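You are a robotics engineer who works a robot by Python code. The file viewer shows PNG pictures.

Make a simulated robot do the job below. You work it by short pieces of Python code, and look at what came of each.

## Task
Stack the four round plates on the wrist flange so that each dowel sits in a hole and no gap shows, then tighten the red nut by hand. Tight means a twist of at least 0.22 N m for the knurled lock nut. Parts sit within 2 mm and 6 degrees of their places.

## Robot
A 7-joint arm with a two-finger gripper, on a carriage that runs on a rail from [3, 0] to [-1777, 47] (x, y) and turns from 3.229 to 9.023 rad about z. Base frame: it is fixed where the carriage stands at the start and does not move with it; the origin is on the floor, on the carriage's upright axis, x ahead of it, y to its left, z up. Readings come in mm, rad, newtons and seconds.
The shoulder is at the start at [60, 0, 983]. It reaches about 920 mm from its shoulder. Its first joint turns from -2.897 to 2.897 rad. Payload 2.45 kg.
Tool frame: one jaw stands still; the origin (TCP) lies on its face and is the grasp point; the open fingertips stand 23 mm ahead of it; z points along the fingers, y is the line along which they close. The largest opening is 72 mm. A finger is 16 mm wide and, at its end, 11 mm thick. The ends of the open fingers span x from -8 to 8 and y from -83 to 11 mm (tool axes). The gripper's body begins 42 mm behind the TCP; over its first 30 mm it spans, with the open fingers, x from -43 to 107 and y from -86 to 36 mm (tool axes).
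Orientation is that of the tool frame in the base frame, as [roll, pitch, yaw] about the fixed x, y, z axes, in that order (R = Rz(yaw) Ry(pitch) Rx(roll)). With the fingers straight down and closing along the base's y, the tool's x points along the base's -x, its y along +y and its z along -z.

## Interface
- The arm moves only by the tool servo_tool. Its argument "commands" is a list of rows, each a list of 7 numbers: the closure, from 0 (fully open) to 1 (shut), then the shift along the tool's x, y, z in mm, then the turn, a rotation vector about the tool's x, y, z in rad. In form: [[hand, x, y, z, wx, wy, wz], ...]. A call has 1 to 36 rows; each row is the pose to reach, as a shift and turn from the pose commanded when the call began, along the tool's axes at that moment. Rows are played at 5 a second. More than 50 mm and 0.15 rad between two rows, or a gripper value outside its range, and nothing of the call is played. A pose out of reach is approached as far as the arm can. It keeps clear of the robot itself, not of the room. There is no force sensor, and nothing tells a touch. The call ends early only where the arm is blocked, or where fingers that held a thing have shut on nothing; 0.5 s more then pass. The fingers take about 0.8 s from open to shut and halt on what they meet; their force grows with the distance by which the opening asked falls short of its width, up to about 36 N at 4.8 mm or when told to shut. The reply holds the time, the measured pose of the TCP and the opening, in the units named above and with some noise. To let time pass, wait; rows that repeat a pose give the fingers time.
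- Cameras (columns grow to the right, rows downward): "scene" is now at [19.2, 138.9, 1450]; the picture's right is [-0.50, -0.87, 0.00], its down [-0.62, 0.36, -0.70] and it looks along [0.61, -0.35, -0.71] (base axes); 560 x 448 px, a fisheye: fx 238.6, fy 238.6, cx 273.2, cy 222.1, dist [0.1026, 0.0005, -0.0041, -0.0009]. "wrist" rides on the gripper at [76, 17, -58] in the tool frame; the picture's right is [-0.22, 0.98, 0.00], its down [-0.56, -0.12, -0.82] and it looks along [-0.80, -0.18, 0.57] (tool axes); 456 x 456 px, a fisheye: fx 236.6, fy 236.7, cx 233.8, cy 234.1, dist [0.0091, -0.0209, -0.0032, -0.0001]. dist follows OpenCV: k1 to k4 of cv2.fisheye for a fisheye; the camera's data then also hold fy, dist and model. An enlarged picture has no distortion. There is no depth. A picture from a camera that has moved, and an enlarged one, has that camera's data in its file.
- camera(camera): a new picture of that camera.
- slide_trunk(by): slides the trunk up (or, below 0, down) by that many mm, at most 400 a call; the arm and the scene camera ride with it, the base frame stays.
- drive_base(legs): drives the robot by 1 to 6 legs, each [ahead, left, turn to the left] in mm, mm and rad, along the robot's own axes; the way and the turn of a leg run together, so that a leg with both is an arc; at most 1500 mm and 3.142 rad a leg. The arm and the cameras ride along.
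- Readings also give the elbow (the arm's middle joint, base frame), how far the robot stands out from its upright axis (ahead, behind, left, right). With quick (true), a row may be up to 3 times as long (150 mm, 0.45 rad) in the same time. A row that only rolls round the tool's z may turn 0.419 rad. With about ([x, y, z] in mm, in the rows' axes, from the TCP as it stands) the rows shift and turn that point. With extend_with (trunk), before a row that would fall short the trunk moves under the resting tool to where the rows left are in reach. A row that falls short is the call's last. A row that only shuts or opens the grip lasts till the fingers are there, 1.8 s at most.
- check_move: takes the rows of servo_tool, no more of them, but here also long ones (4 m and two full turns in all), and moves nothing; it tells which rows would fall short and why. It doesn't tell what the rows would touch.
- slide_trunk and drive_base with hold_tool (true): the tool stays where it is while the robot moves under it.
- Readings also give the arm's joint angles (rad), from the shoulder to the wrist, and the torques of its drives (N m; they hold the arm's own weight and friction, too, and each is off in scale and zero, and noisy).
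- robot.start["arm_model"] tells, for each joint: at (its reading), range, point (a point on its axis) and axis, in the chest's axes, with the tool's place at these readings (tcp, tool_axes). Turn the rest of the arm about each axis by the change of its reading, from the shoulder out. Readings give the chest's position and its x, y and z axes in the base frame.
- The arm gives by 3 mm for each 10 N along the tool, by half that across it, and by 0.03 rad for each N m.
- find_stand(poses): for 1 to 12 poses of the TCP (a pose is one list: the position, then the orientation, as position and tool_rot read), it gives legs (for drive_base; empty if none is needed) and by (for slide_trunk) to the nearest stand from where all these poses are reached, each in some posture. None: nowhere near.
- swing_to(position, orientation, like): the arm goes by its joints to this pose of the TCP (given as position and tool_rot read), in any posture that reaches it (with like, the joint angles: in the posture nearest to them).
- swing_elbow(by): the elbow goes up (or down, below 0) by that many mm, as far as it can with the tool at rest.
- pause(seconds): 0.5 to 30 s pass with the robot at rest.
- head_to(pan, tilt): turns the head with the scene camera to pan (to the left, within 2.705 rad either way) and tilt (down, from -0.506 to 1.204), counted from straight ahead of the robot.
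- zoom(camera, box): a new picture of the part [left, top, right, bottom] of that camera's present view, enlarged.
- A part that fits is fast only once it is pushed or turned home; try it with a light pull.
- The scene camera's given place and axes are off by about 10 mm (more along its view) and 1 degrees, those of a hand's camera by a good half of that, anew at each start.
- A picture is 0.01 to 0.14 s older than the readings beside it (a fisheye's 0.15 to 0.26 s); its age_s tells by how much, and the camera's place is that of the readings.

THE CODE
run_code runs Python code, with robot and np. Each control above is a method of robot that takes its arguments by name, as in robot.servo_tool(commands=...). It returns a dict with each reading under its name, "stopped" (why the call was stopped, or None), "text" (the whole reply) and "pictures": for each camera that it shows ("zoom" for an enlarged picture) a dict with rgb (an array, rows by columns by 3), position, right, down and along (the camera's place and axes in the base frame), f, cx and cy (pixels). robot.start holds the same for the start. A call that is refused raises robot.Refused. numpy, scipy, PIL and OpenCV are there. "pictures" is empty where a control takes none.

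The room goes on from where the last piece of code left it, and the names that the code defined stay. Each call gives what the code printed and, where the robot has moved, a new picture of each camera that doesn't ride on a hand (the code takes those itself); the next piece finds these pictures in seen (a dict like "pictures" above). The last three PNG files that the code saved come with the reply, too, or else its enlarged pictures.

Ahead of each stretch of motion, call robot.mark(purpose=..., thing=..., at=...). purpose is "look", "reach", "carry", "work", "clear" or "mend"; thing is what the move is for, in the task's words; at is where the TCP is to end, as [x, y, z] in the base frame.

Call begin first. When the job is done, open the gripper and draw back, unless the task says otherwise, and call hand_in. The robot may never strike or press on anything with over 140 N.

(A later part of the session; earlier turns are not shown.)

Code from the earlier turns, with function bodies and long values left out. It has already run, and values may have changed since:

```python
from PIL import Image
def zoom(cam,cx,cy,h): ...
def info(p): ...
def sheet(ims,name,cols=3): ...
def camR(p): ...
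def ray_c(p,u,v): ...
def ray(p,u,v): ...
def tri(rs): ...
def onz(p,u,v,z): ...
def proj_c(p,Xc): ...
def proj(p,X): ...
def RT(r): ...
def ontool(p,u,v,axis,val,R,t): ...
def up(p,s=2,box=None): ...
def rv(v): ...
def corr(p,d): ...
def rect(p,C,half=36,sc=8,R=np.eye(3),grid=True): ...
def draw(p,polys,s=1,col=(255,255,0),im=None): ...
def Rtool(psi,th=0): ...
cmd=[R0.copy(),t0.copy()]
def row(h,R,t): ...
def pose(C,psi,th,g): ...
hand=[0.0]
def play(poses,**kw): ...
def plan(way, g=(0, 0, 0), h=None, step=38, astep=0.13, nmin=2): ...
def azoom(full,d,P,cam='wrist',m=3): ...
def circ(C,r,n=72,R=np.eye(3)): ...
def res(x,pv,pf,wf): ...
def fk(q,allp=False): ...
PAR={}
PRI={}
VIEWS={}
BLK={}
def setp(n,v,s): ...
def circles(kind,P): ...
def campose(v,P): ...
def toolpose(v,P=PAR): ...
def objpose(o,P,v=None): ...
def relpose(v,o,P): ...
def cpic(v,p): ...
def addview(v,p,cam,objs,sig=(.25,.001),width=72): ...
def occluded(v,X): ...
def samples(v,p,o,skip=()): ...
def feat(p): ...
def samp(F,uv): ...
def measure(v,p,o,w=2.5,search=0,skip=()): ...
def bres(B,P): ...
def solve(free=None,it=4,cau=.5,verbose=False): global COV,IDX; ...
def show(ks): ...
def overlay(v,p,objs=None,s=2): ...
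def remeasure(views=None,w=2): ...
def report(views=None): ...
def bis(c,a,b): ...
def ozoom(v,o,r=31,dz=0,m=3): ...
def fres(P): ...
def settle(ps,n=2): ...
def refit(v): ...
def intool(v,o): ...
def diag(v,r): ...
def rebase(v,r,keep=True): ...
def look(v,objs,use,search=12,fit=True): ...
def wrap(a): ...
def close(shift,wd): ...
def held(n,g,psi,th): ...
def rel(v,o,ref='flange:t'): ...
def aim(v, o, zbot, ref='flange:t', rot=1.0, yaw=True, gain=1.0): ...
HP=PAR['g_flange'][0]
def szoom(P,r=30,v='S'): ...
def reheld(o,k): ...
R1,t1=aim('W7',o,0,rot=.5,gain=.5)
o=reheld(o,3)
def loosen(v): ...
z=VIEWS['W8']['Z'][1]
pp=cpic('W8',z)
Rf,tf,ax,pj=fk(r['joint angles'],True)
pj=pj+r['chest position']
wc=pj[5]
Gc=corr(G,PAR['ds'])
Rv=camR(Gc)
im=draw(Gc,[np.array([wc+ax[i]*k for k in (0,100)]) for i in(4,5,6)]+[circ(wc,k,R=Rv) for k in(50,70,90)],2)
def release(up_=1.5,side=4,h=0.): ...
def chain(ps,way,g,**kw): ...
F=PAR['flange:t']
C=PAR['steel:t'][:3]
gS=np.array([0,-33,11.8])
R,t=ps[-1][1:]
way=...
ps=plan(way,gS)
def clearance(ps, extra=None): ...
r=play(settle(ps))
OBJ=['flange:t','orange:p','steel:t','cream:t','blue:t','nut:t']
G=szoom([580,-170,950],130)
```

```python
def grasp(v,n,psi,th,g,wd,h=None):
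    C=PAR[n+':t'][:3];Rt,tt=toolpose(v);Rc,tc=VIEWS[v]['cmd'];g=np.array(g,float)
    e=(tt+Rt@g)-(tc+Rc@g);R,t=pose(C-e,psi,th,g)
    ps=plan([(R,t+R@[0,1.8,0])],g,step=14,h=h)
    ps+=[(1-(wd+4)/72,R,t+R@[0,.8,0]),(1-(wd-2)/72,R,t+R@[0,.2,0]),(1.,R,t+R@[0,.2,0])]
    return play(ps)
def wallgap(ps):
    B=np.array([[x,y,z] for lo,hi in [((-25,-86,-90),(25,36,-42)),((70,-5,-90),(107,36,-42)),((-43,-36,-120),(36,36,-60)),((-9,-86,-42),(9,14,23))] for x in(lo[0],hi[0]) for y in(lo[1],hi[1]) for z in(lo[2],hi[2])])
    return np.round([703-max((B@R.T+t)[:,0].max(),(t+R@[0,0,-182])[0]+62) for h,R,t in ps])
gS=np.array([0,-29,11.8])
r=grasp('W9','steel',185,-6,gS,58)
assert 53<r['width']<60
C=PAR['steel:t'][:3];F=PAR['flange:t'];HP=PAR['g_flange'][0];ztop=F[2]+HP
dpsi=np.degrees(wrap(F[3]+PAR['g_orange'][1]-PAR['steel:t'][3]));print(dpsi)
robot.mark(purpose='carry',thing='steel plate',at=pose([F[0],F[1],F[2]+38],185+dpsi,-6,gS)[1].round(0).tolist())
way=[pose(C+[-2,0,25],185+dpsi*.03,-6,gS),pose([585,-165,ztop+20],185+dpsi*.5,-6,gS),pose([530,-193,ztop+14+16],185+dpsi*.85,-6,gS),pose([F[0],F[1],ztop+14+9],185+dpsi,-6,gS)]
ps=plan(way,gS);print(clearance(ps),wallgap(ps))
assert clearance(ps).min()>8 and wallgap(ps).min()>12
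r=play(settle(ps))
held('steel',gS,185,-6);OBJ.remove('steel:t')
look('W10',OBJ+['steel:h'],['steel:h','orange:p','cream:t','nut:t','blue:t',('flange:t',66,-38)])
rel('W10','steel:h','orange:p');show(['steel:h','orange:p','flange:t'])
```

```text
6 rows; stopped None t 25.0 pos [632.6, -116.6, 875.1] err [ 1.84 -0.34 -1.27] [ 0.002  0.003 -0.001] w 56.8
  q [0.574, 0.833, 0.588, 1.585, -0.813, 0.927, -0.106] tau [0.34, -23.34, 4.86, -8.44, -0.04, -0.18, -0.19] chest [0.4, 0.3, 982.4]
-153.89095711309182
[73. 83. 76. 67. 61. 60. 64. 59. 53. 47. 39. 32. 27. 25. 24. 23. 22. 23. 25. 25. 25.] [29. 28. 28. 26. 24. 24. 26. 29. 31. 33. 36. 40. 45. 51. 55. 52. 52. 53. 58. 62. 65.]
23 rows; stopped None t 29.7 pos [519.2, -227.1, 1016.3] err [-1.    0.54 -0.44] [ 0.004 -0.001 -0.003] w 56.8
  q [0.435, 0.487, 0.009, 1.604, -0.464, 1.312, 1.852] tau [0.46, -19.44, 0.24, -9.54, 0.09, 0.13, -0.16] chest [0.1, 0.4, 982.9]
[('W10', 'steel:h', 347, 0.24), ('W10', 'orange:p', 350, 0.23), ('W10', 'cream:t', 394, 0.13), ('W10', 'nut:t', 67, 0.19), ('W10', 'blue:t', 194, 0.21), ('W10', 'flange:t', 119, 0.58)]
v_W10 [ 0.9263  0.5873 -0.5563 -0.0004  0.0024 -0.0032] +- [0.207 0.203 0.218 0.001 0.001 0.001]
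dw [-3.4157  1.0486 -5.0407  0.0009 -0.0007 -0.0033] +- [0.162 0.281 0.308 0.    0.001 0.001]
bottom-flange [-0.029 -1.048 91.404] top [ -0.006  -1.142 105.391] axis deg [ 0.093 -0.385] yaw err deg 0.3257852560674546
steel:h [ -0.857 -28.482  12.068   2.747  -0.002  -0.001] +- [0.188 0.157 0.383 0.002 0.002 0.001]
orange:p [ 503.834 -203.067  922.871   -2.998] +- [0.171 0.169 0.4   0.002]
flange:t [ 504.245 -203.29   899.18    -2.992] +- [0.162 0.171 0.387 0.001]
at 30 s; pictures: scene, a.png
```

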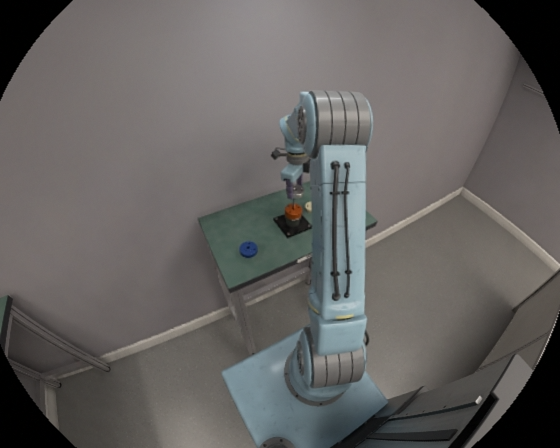

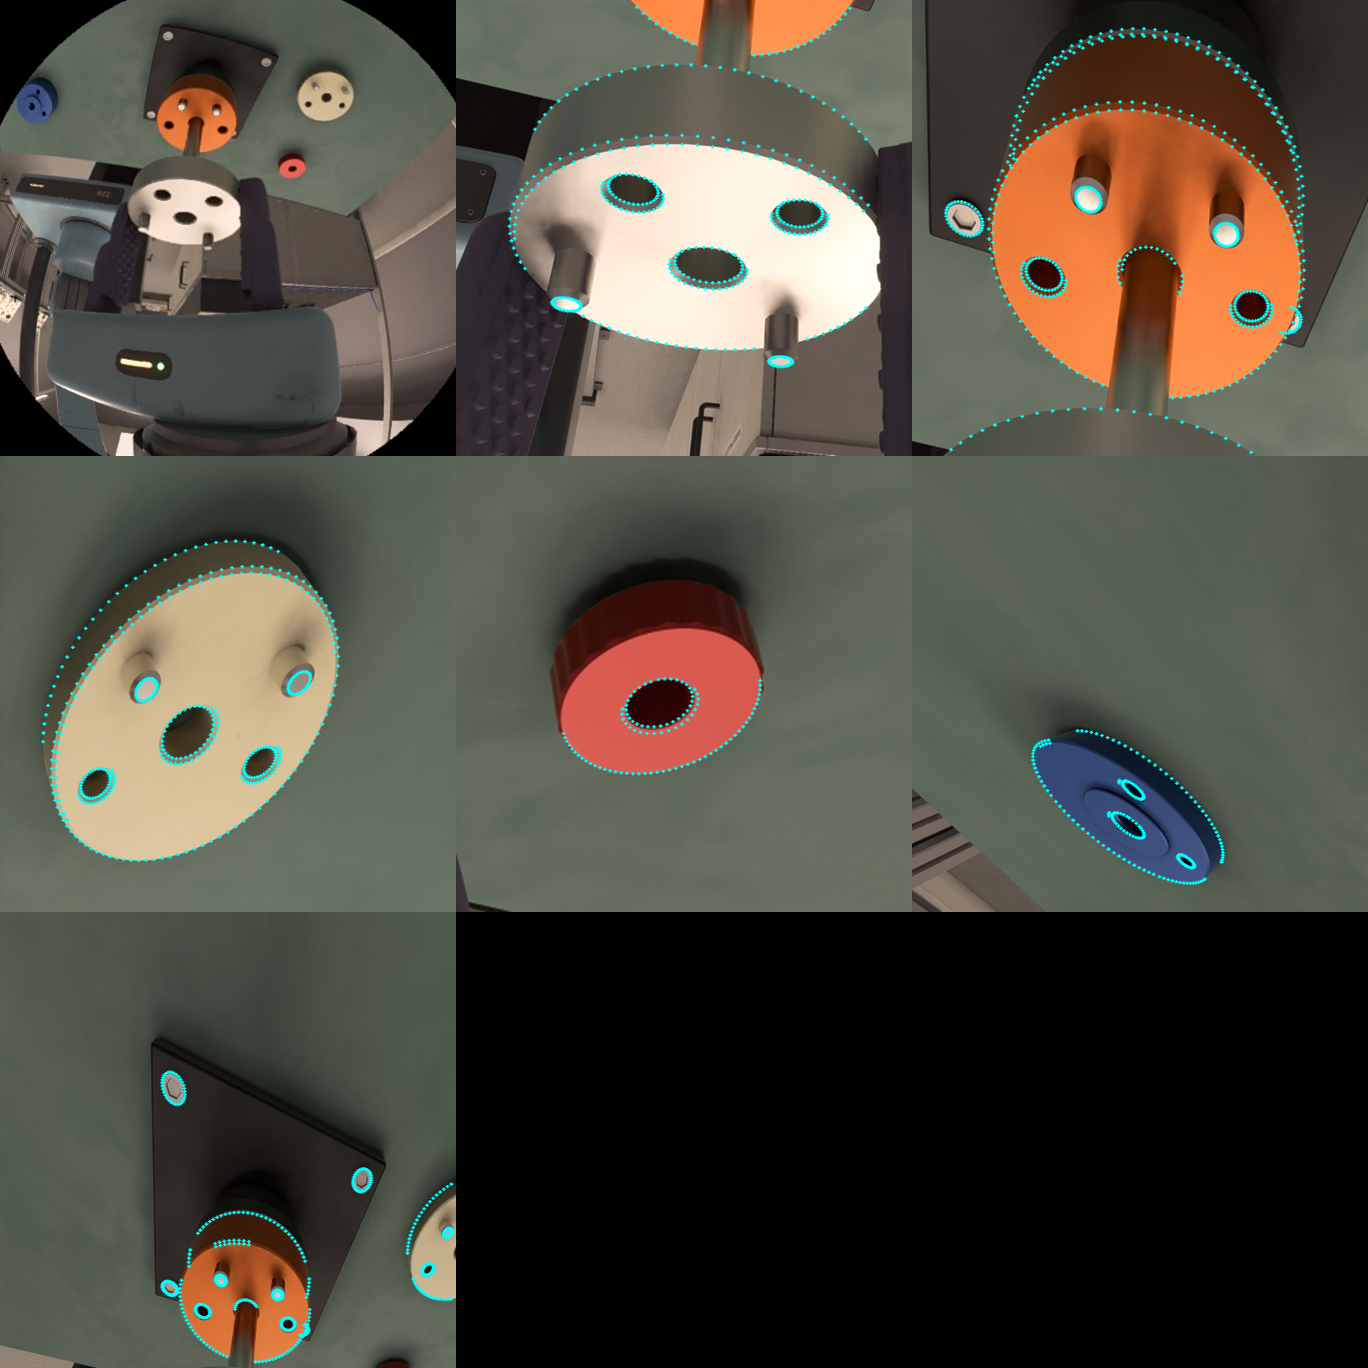

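```python
for v in VIEWS:
    if v not in('S','W1','W8'): PRI['v_'+v]=(np.zeros(6),np.repeat([.6,.0025],3))
_rebase=rebase
def rebase(v,r,keep=True):
    _rebase(v,r,keep);PRI['v_'+v]=(np.zeros(6),np.repeat([.7,.003],3))
_measure=measure
def measure(v,p,o,w=2.5,search=0,skip=()):
    if o=='flange:t' and (v in('W7','W8') or 'orange:p' in VIEWS[v]['objs']): skip=('rim','d')
    if o.endswith(':p'): skip=('bot',)
    _measure(v,p,o,w,search,skip)
    k=(v,id(p),o)
    if k in BLK:
        B=BLK[k];B['sg']=B['sg']*np.where(np.char.startswith(B['un'][B['inv']],'sc'),2.5,1)
def report(views=None):
    print([(B['o'],len(B['U']),round(float(np.median(np.abs(bres(B,PAR)*B['sg']))),2)) for B in BLK.values() if views is None or B['v'] in views])
remeasure();solve();report(['W10']);show(['v_W10','dw','orange:p','flange:t','g_flange'])
rel('W6','orange:h');rel('W7','orange:h2');rel('W8','orange:h3');rel('W10','steel:h','orange:p')
r=play(settle(plan([aim('W10','steel:h',HP+1.5,'orange:p',rot=.7,gain=.7)],gS,step=5)))
USE=['orange:p','cream:t','nut:t','blue:t']
look('W11',OBJ+['steel:h'],['steel:h']+USE)
rel('W11','steel:h','orange:p');
```

```text
[('steel:h', 345, 0.24), ('orange:p', 319, 0.23), ('cream:t', 394, 0.13), ('nut:t', 67, 0.23), ('blue:t', 193, 0.17), ('flange:t', 110, 0.46)]
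v_W10 [ 1.1856  0.5801 -0.5848 -0.0004  0.0024 -0.0036] +- [0.293 0.306 0.305 0.001 0.001 0.001]
dw [-3.4885  1.1495 -5.0446  0.0008 -0.0008 -0.0031] +- [0.228 0.359 0.431 0.001 0.001 0.001]
orange:p [ 503.838 -203.215  922.99    -2.997] +- [0.238 0.243 0.533 0.002]
flange:t [ 504.256 -203.387  899.327   -2.992] +- [0.232 0.245 0.522 0.002]
g_flange [ 82.413   3.977   5.323  60.842 -38.609   4.288] +- [0.047 0.01  0.001 0.05  0.089 0.03 ]
bottom-flange [ 0.249  0.391 71.162] top [ 0.179  0.318 95.147] axis deg [-0.168 -0.175] yaw err deg 0.14525718205959567
bottom-flange [ 0.383 -0.147  1.505] top [ 0.369 -0.019 25.489] axis deg [-0.033  0.307] yaw err deg 0.12912703348108898
bottom-flange [-0.247  0.137 -0.074] top [-0.252  0.154 23.91 ] axis deg [-0.012  0.041] yaw err deg 0.1085098204931117
bottom-flange [-0.002 -1.117 91.386] top [  0.023  -1.214 105.374] axis deg [ 0.101 -0.398] yaw err deg 0.3282756714404902
4 rows; stopped None t 30.6 pos [519.9, -228.0, 1009.3] err [-0.18 -1.2  -0.13] [0.002 0.005 0.   ] w 56.8
  q [0.429, 0.496, 0.005, 1.616, -0.464, 1.288, 1.868] tau [0.83, -19.79, 0.18, -9.64, 0.06, 0.25, -0.17] chest [0.1, 0.3, 982.9]
[('steel:h', 349, 0.24), ('orange:p', 317, 0.23), ('cream:t', 395, 0.13), ('nut:t', 68, 0.19), ('blue:t', 198, 0.16)]
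v_W11 [ 0.234   0.6721 -0.712  -0.0001  0.0013  0.0006] +- [0.263 0.274 0.277 0.001 0.001 0.001]
dw [-3.4862  1.1869 -5.0944  0.0008 -0.0007 -0.0031] +- [0.225 0.345 0.401 0.001 0.001 0.001]
bottom-flange [-0.02  -0.423 83.229] top [ 0.059 -0.373 97.233] axis deg [0.323 0.202] yaw err deg 0.21414241020369792
at 31 s; pictures: scene, a.png
```

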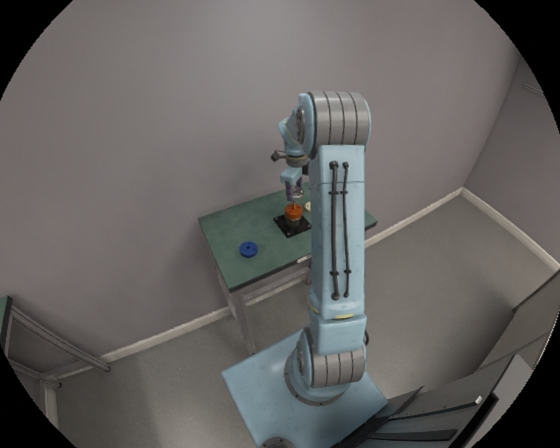

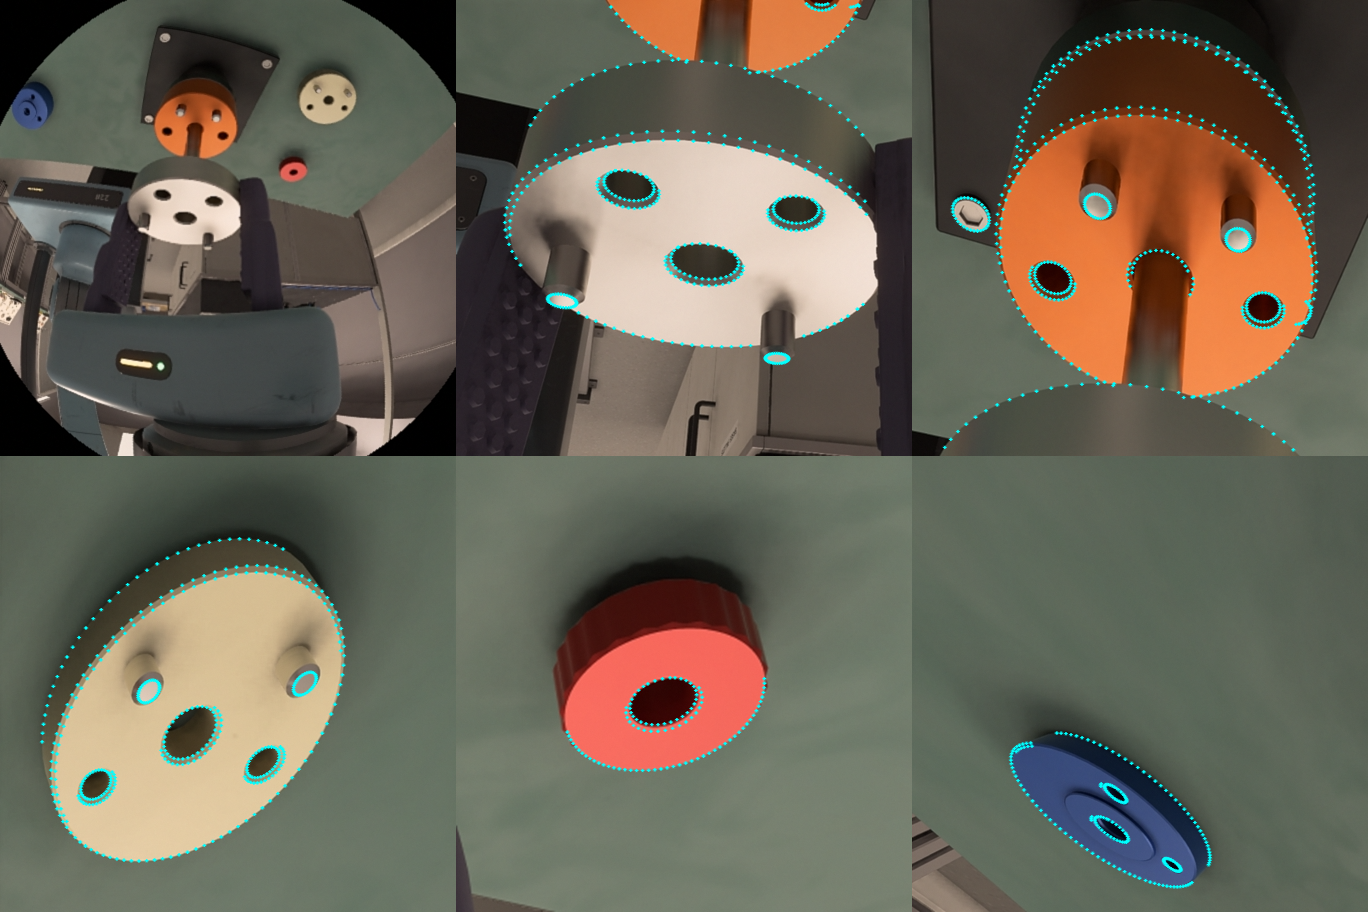

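```python
def lag(r):
    Rf,tf=fk(r['joint angles']);return (tf+r['chest position']-cmd[1])
def feed(v,o,ref,zs):
    R1,t1=aim(v,o,0,ref,rot=.6,gain=.7)
    r=play([(1.,R1,t1+[0,0,HP+d]) for d in (0,-1.5,-3.5,-7,-12)]);print(lag(r))
    assert lag(r)[2]<3 and not r['stopped']
    return play(settle([(1.,R1,t1+[0,0,d]) for d in zs]))
r=feed('W11','steel:h','orange:p',(65,56,46,38,34))
o=reheld('steel:h',2)
look('W12',OBJ+[o],[o,'orange:p','cream:t','nut:t',('flange:t',66,-38)])
rel('W12',o,'orange:p');show(['steel:h',o])
```

```text
5 rows; stopped None t 32.0 pos [519.7, -226.0, 996.5] err [-0.25  0.59 -0.15] [ 0.005  0.002 -0.006] w 56.8
  q [0.431, 0.506, 0.003, 1.637, -0.442, 1.246, 1.887] tau [0.9, -19.34, 0.13, -9.43, 0.16, 0.14, -0.18] chest [0.2, 0.3, 982.9]
[ 0.332 -0.152 -1.244]
7 rows; stopped None t 33.4 pos [521.1, -226.7, 960.1] err [ 1.15 -0.11 -0.1 ] [ 0.006  0.001 -0.004] w 56.8
  q [0.426, 0.55, -0.003, 1.686, -0.407, 1.136, 1.929] tau [0.28, -20.22, 0.26, -9.12, 0.11, 0.22, -0.17] chest [0.1, 0.3, 982.9]
[('steel:h2', 313, 0.24), ('orange:p', 82, 0.24), ('cream:t', 400, 0.14), ('nut:t', 69, 0.1), ('flange:t', 100, 0.4)]
v_W12 [ 0.5064  0.6362 -0.5242 -0.0011  0.0004  0.0019] +- [0.255 0.252 0.26  0.001 0.001 0.001]
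dw [-3.4628  1.1872 -5.0924  0.0007 -0.0007 -0.0029] +- [0.222 0.333 0.377 0.001 0.001 0.001]
bottom-flange [-0.149  0.073 34.746] top [-0.138  0.041 48.769] axis deg [ 0.045 -0.132] yaw err deg -0.3101284323048887
steel:h [ -0.886 -28.512  11.882   2.747  -0.002  -0.001] +- [0.243 0.209 0.44  0.002 0.001 0.001]
steel:h2 [ -0.838 -28.449  11.821   2.748  -0.001  -0.001] +- [0.247 0.212 0.442 0.002 0.002 0.002]
at 33 s; pictures: scene, a.png
```

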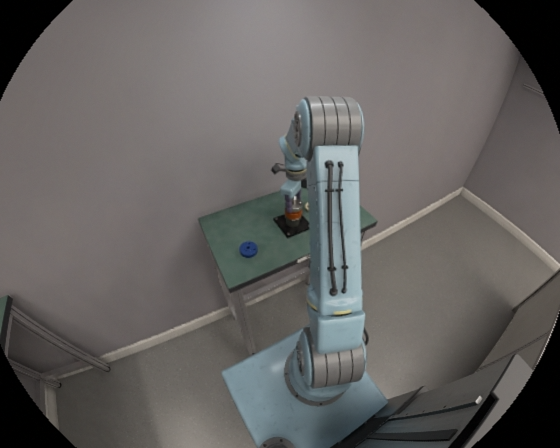

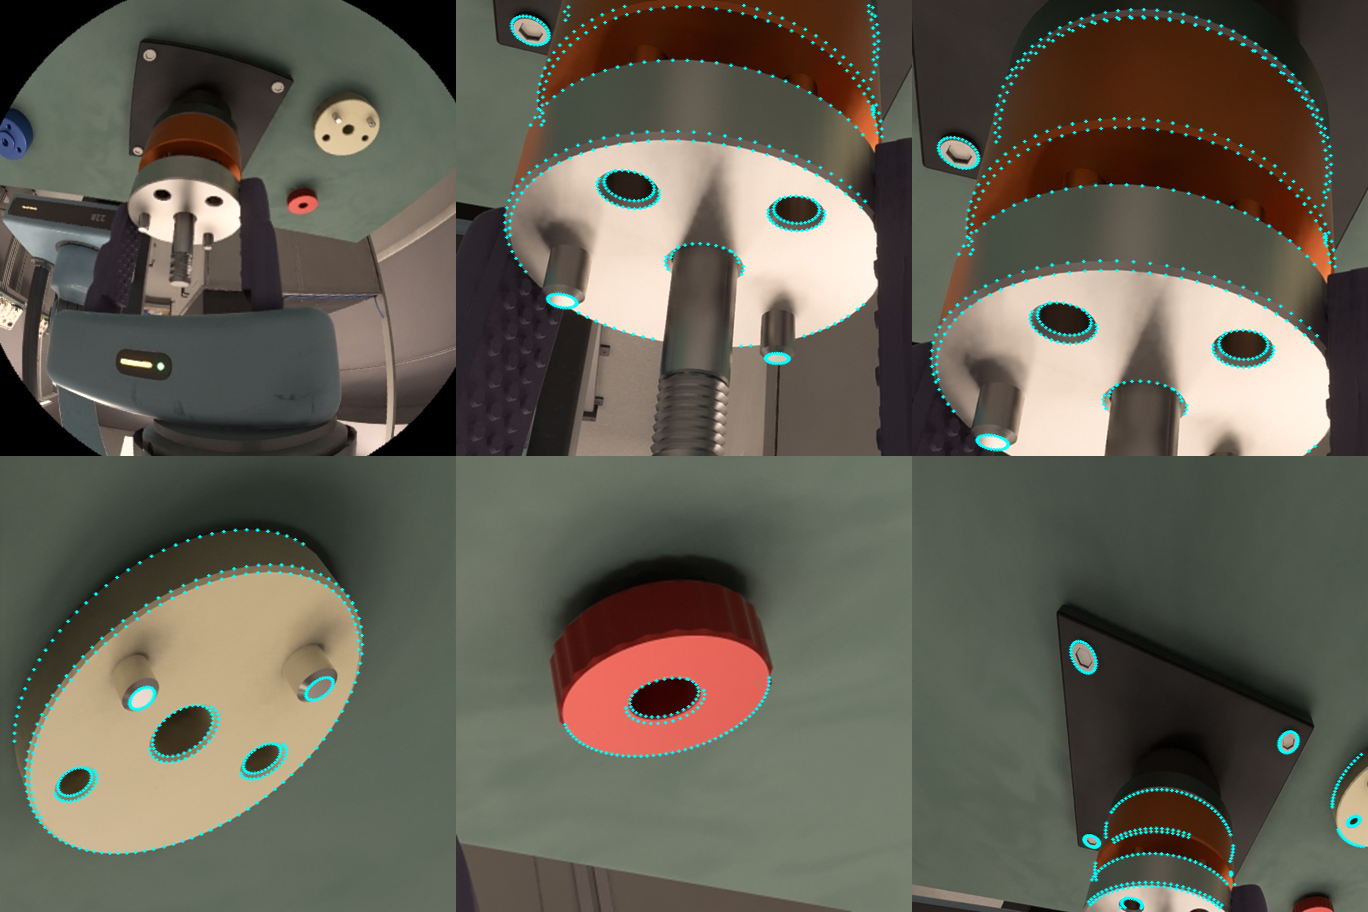

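```python
R1,t1=aim('W12',o,24,'orange:p',rot=.6,gain=.5)
robot.mark(purpose='work',thing='steel plate',at=t1.round(0).tolist())
r=play(settle([(1.,R1,t1+[0,0,d]) for d in (8.5,6.5,4,1,-2)]))
o=reheld(o,3)
look('W13',OBJ+[o],[o,'orange:p','cream:t','nut:t',('flange:t',66,-38)],search=20,fit=False);loosen('W13');refit('W13')
rel('W13',o,'orange:p');show([o])
G=szoom([504,-204,925]);Image.fromarray(up(G)).save('b.png')
```

```text
7 rows; stopped None t 34.9 pos [520.5, -226.9, 948.1] err [ 0.41 -0.36  0.61] [ 0.005  0.004 -0.001] w 56.8
  q [0.442, 0.564, 0.019, 1.696, -0.415, 1.105, 1.948] tau [0.94, -17.5, 0.17, -8.05, 0.1, 0.1, -0.2] chest [-0.1, 0.4, 982.6]
[('steel:h3', 318, 0.15), ('orange:p', 61, 0.33), ('cream:t', 400, 0.13), ('nut:t', 70, 0.08), ('flange:t', 97, 0.48)]
v_W13 [-0.1188  0.2859 -0.7032 -0.0008 -0.0003  0.0009] +- [0.265 0.252 0.261 0.001 0.001 0.001]
dw [-3.4641  1.1976 -5.1     0.0008 -0.0007 -0.0029] +- [0.222 0.329 0.372 0.001 0.001 0.001]
bottom-flange [-0.178 -0.03  23.949] top [-0.164 -0.043 37.983] axis deg [ 0.057 -0.054] yaw err deg 0.06951338434497431
steel:h3 [ -0.838 -28.463  11.807   2.747  -0.001  -0.002] +- [0.245 0.211 0.437 0.002 0.002 0.002]
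at 35 s; pictures: scene, a.png, b.png
```

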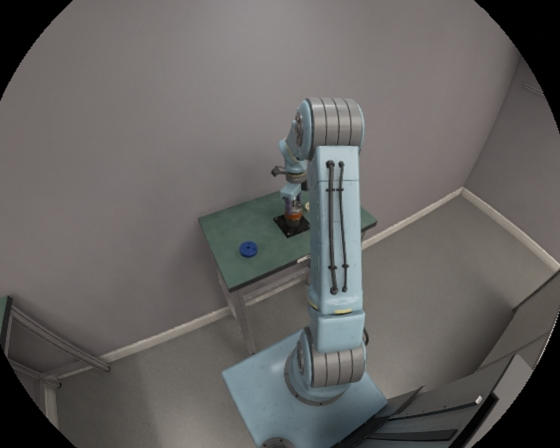

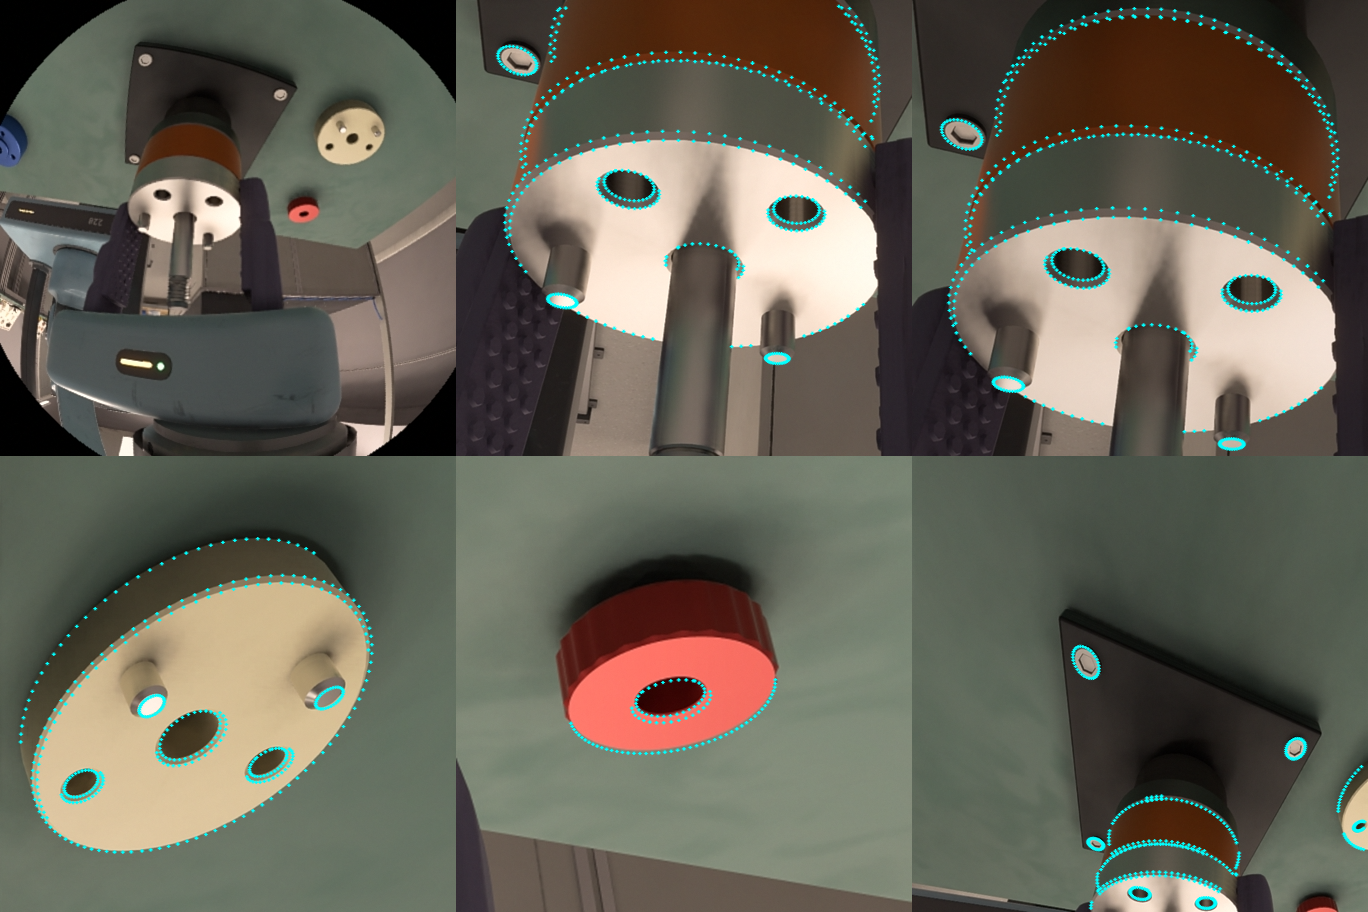

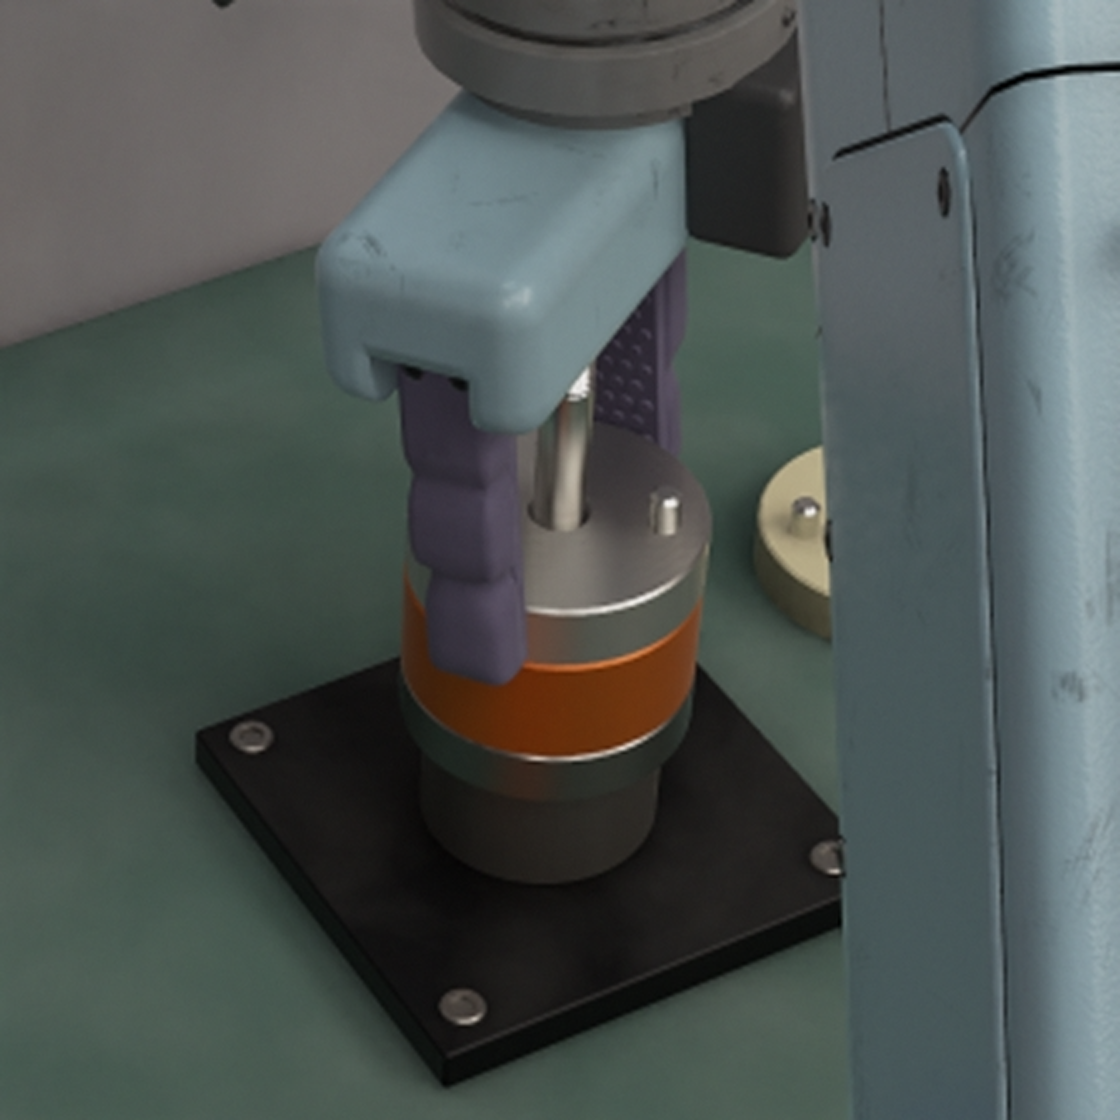

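```python
Ro,to=objpose(o,PAR,'W13');setp('steel:p',np.r_[to,np.arctan2(Ro[1,0],Ro[0,0])],[.3,.3,.3,.02])
C=PAR['cream:t'][:3];gC=np.array([0,-33,12.3])
ps=release();R,t=ps[-1][1:]
robot.mark(purpose='clear',thing='steel plate',at=(t+[0,0,62]).round(0).tolist())
r=play(chain(ps,[(R,t+[0,0,62])],gC,step=35))
robot.mark(purpose='reach',thing='cream plate',at=pose(C,52,0,gC)[1].round(0).tolist())
way=[pose([510,-224,1008],34,-5,gC),pose([523,-272,1000],42,-2,gC),pose(C+[0,2,80],50,0,gC),pose(C+[0,0,28],52,0,gC)]
ps=plan(way,gC,step=32);print(clearance(ps),wallgap(ps))
assert clearance(ps).min()>7 and wallgap(ps).min()>12
r=play(settle(ps))
OBJ.append('steel:p')
look('W14',OBJ,['cream:t','nut:t'],search=20)
print(intool('W14','cream:t')[1],toolpose('W14')[1]-cmd[1])
```

```text
5 rows; stopped None t 36.4 pos [522.3, -230.4, 1009.8] err [ 0.15 -0.43 -2.22] [0.007 0.005 0.001] w 71.7
  q [0.435, 0.499, 0.003, 1.602, -0.457, 1.297, 1.854] tau [0.07, -20.26, 0.28, -9.48, 0.04, 0.31, -0.16] chest [0.3, 0.2, 982.4]
[28. 16. 13. 29. 49. 55. 54. 55. 55.] [62. 58. 54. 50. 45. 44. 45. 46. 46.]
11 rows; stopped None t 38.7 pos [562.6, -336.3, 901.7] err [-0.32 -0.13 -0.82] [ 0.002  0.001 -0.003] w 71.7
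  q [0.649, 0.801, 0.103, 1.382, -0.394, 1.131, 1.4] tau [0.41, -23.49, 1.19, -8.99, 0.12, 0.2, -0.12] chest [0.9, -0.2, 983.8]
[('cream:t', 397, 0.24), ('nut:t', 70, 0.12)]
v_W14 [-0.7343 -0.3107  0.7548 -0.0012  0.0004 -0.0013] +- [0.23  0.249 0.259 0.001 0.001 0.001]
dw [-3.5145  1.1711 -5.0493  0.0007 -0.0005 -0.0032] +- [0.219 0.325 0.361 0.001 0.001 0.001]
[  0.06  -32.26   40.382] [-0.453  0.274 -0.049]
at 39 s; pictures: scene, a.png
```

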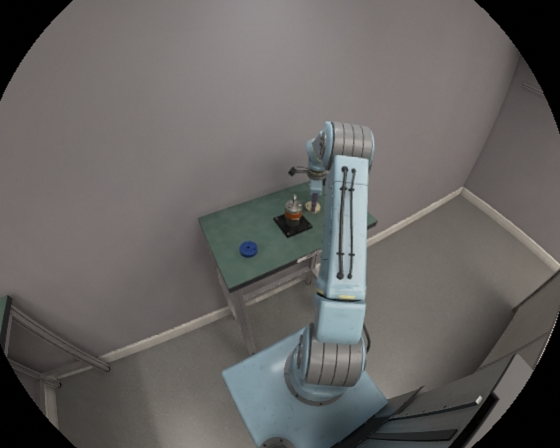

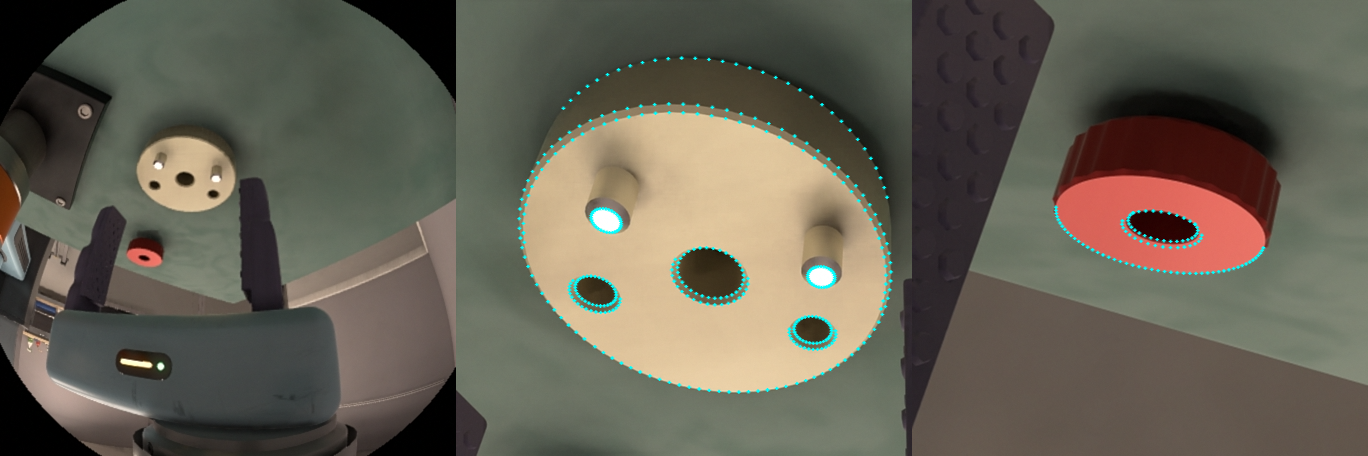

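```python
gC=np.array([0,-28.7,12.3])
r=grasp('W14','cream',52,0,gC,58)
assert 53<r['width']<60
C=PAR['cream:t'][:3];F=PAR['flange:t'];ztop=F[2]+HP
dpsi=np.degrees(wrap(PAR['steel:p'][3]+PAR['g_steel'][1]-PAR['cream:t'][3]));print(dpsi)
robot.mark(purpose='carry',thing='cream plate',at=pose([F[0],F[1],F[2]+51],52+dpsi,0,gC)[1].round(0).tolist())
way=[pose(C+[0,0,45],52+dpsi*.1,0,gC),pose([528,-286,ztop+5],52+dpsi*.55,0,gC),pose([514,-240,ztop+13+13],52+dpsi*.88,0,gC),pose([F[0],F[1],ztop+13+5],52+dpsi,0,gC)]
ps=plan(way,gC,step=32);print(clearance(ps),wallgap(ps))
def platepath(ps,g,T): return [(round(float(np.hypot(*(t+R@g-F[:3])[:2]))),round(float((t+R@g)[2]-T-ztop))) for h,R,t in ps]
print(platepath(ps,gC,13))
assert clearance(ps).min()>7 and wallgap(ps).min()>12
r=play(settle(ps))
held('cream',gC,52,0);OBJ.remove('cream:t')
USE=['steel:p','nut:t','blue:t',('flange:t',66,-38)]
look('W15',OBJ+['cream:h'],['cream:h']+USE)
rel('W15','cream:h','steel:p');show(['cream:h','steel:p','flange:t'])
```

```text
6 rows; stopped None t 40.6 pos [558.4, -333.6, 873.8] err [-1.84  0.36 -0.65] [ 0.005  0.003 -0.002] w 56.3
  q [0.66, 0.834, 0.12, 1.415, -0.396, 1.058, 1.443] tau [0.46, -22.62, 0.89, -8.17, 0.03, 0.07, -0.11] chest [0.9, -0.2, 984.3]
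-42.1291659573908
[53. 52. 49. 45. 46. 30. 13. 10. 16. 24.] [48. 47. 45. 45. 48. 53. 62. 72. 79. 82.]
[(118, -123), (117, -104), (116, -75), (108, -45), (94, -18), (78, -2), (55, 10), (29, 12), (10, 9), (0, 5)]
12 rows; stopped None t 43.0 pos [508.6, -231.8, 1010.3] err [-0.55 -0.16 -1.7 ] [0.004 0.005 0.002] w 56.3
  q [0.44, 0.452, -0.052, 1.679, -0.302, 1.194, 2.14] tau [1.16, -18.23, 0.45, -10.11, 0.2, 0.28, -0.21] chest [0.9, -0.2, 984.1]
[('cream:h', 344, 0.13), ('steel:p', 227, 0.22), ('nut:t', 72, 0.11), ('blue:t', 304, 0.15), ('flange:t', 96, 0.41)]
v_W15 [-0.0476 -0.4911  0.1128 -0.0001  0.0001  0.0018] +- [0.268 0.309 0.223 0.001 0.001 0.001]
dw [-3.5058  1.2029 -5.0418  0.0007 -0.0005 -0.003 ] +- [0.204 0.241 0.262 0.001 0.001 0.001]
bottom-flange [ 0.013 -1.17  86.289] top [ 0.087 -1.101 99.296] axis deg [0.325 0.303] yaw err deg 0.4480002553912665
cream:h [ -0.295 -28.404  11.932  -2.698  -0.005  -0.004] +- [0.21  0.191 0.298 0.002 0.002 0.002]
steel:p [ 504.052 -203.211  937.263    0.05 ] +- [0.189 0.186 0.251 0.002]
flange:t [ 504.202 -203.446  899.291   -2.992] +- [0.181 0.177 0.275 0.002]
at 43 s; pictures: scene, a.png
```

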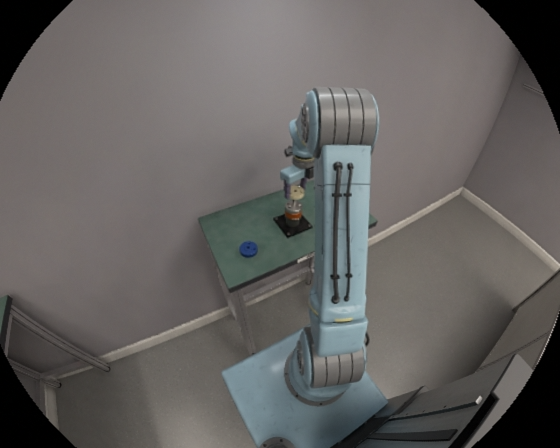

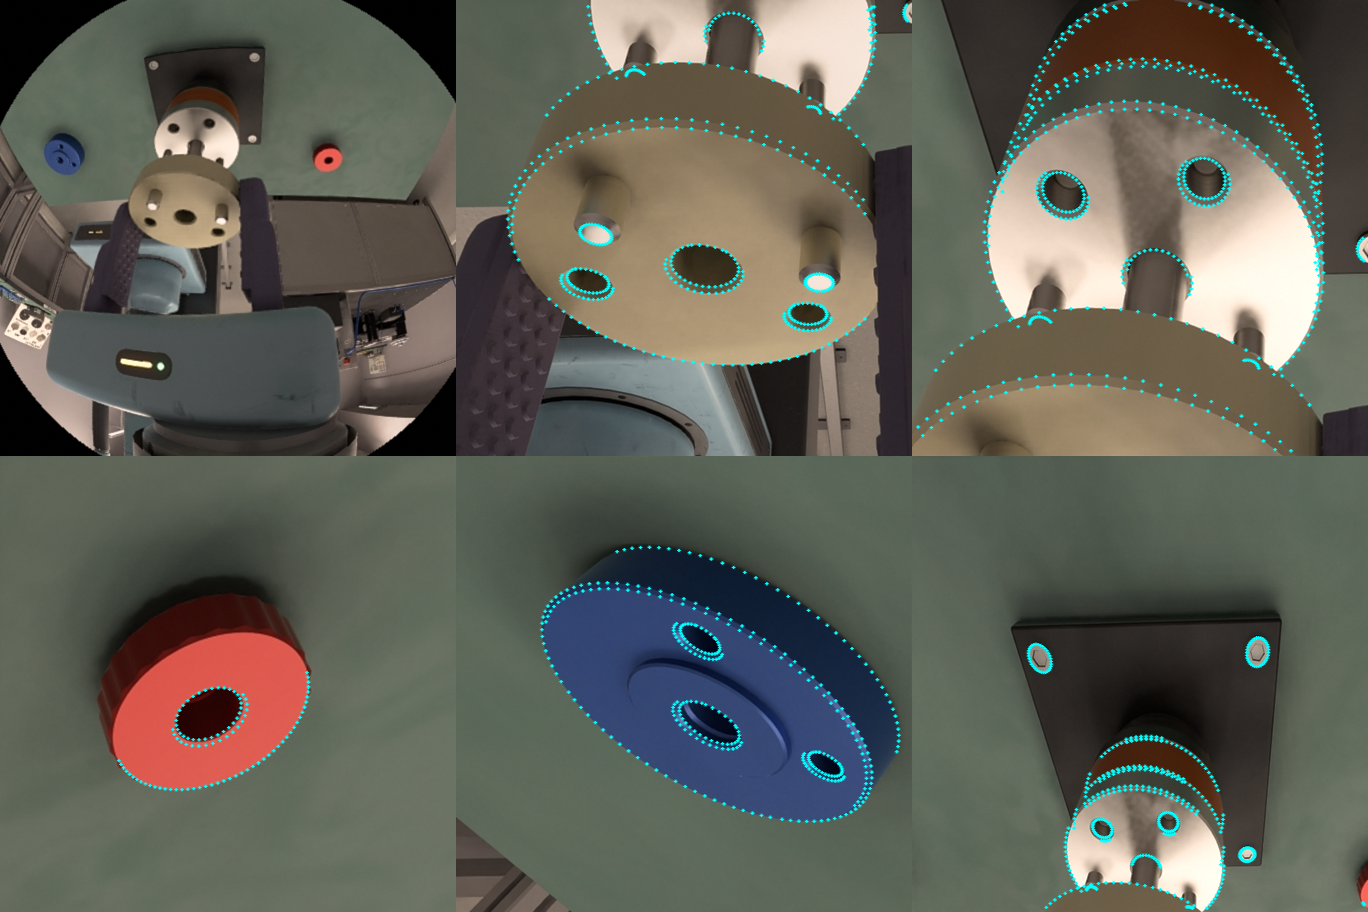

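```python
def feed(v,o,ref,zs,first=(1.5,0,-1.5,-3.5,-7,-11)):
    R1,t1=aim(v,o,0,ref,rot=.7,gain=.85)
    r=play([(1.,R1,t1+[0,0,HP+d]) for d in first]);print(lag(r))
    assert lag(r)[2]<2 and not r['stopped']
    return play(settle([(1.,R1,t1+[0,0,d]) for d in zs]))
r=feed('W15','cream:h','steel:p',(65,57,51,48))
o=reheld('cream:h',2)
look('W16',OBJ+[o],[o]+USE)
rel('W16',o,'steel:p');show(['cream:h',o])
```

```text
6 rows; stopped None t 44.5 pos [509.5, -231.1, 997.6] err [ 0.62 -0.34  0.53] [-0.    -0.002 -0.002] w 56.3
  q [0.44, 0.463, -0.052, 1.709, -0.271, 1.134, 2.159] tau [0.23, -18.92, 0.17, -9.32, 0.34, 0.1, -0.14] chest [1.0, -0.3, 984.0]
[ 1.17  -0.468 -0.147]
6 rows; stopped None t 45.8 pos [508.6, -231.8, 973.1] err [-0.28 -1.04 -0.53] [-0.    -0.002 -0.002] w 56.3
  q [0.438, 0.49, -0.056, 1.742, -0.241, 1.059, 2.178] tau [0.66, -19.03, -0.15, -9.16, 0.23, 0.18, -0.18] chest [0.9, -0.2, 984.1]
[('cream:h2', 307, 0.13), ('steel:p', 92, 0.22), ('nut:t', 68, 0.16), ('blue:t', 304, 0.22), ('flange:t', 96, 0.36)]
v_W16 [-0.1694 -0.7128  0.7057 -0.0011  0.0002 -0.0011] +- [0.225 0.237 0.198 0.001 0.001 0.001]
dw [-3.5157  1.1534 -5.0322  0.0006 -0.0005 -0.0032] +- [0.201 0.234 0.254 0.001 0.001 0.001]
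bottom-flange [ 0.158  0.174 48.458] top [ 0.081  0.184 61.472] axis deg [-0.341  0.043] yaw err deg 0.03821043164044811
cream:h [ -0.286 -28.409  11.97   -2.698  -0.005  -0.004] +- [0.204 0.187 0.29  0.002 0.002 0.002]
cream:h2 [ -0.284 -28.432  11.994  -2.698  -0.005  -0.004] +- [0.204 0.187 0.29  0.002 0.002 0.002]
at 46 s; pictures: scene, a.png
```

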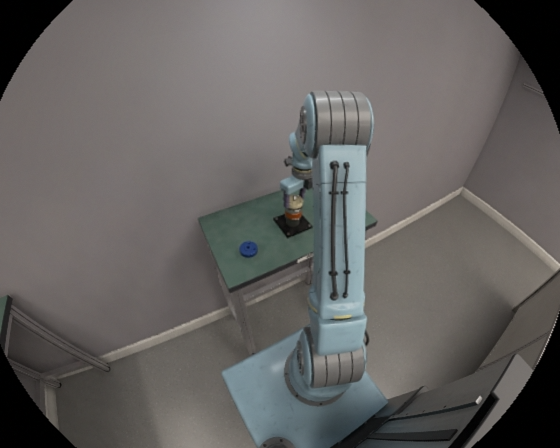

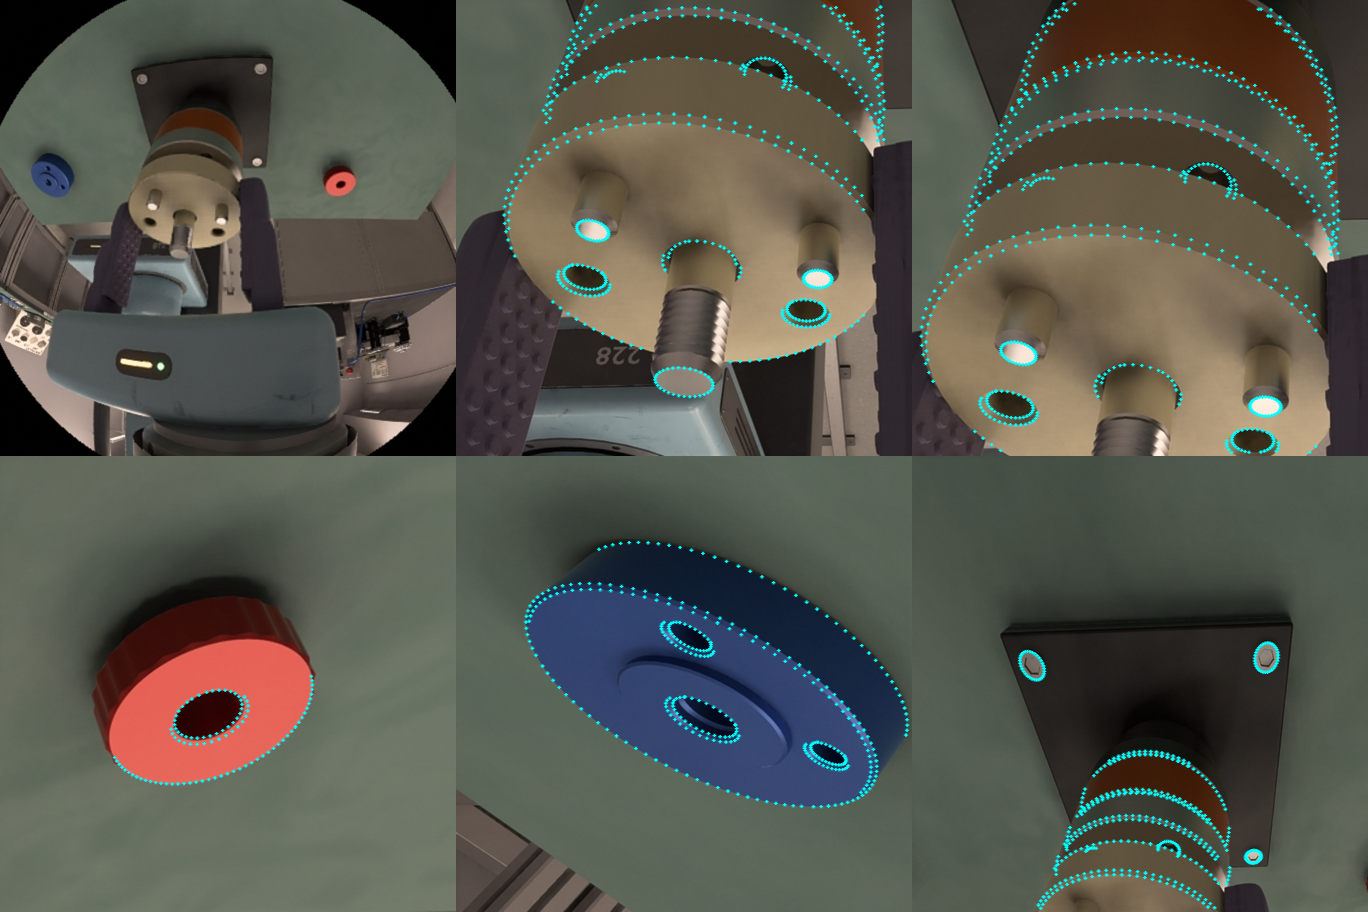

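```python
R1,t1=aim('W16',o,38,'steel:p',rot=.6,gain=.5)
robot.mark(purpose='work',thing='cream plate',at=t1.round(0).tolist())
r=play(settle([(1.,R1,t1+[0,0,d]) for d in (8.5,6.5,4,1,-2)]))
o=reheld(o,3)
look('W17',OBJ+[o],[o]+USE,search=20,fit=False);loosen('W17');refit('W17')
rel('W17',o,'steel:p');show([o])
G=szoom([504,-204,935]);Image.fromarray(up(G)).save('b.png')
```

```text
7 rows; stopped None t 47.3 pos [508.3, -232.1, 962.4] err [-0.58 -1.23  1.26] [ 0.007 -0.002 -0.001] w 56.3
  q [0.436, 0.508, -0.058, 1.749, -0.232, 1.04, 2.18] tau [0.45, -17.29, 0.06, -8.16, 0.14, 0.25, -0.17] chest [0.8, -0.1, 984.1]
[('cream:h3', 308, 0.13), ('steel:p', 48, 0.19), ('nut:t', 67, 0.15), ('blue:t', 304, 0.2), ('flange:t', 96, 0.35)]
v_W17 [ 0.3107 -0.5869  0.7635 -0.0018 -0.      0.0011] +- [0.226 0.227 0.197 0.001 0.001 0.001]
dw [-3.5155  1.1493 -5.0409  0.0006 -0.0005 -0.0032] +- [0.201 0.233 0.252 0.001 0.001 0.001]
bottom-flange [-0.111  0.055 37.977] top [-0.09   0.017 50.995] axis deg [ 0.092 -0.166] yaw err deg 0.021314594120239262
cream:h3 [ -0.281 -28.432  11.99   -2.698  -0.005  -0.004] +- [0.203 0.187 0.287 0.002 0.002 0.002]
at 47 s; pictures: scene, a.png, b.png
```

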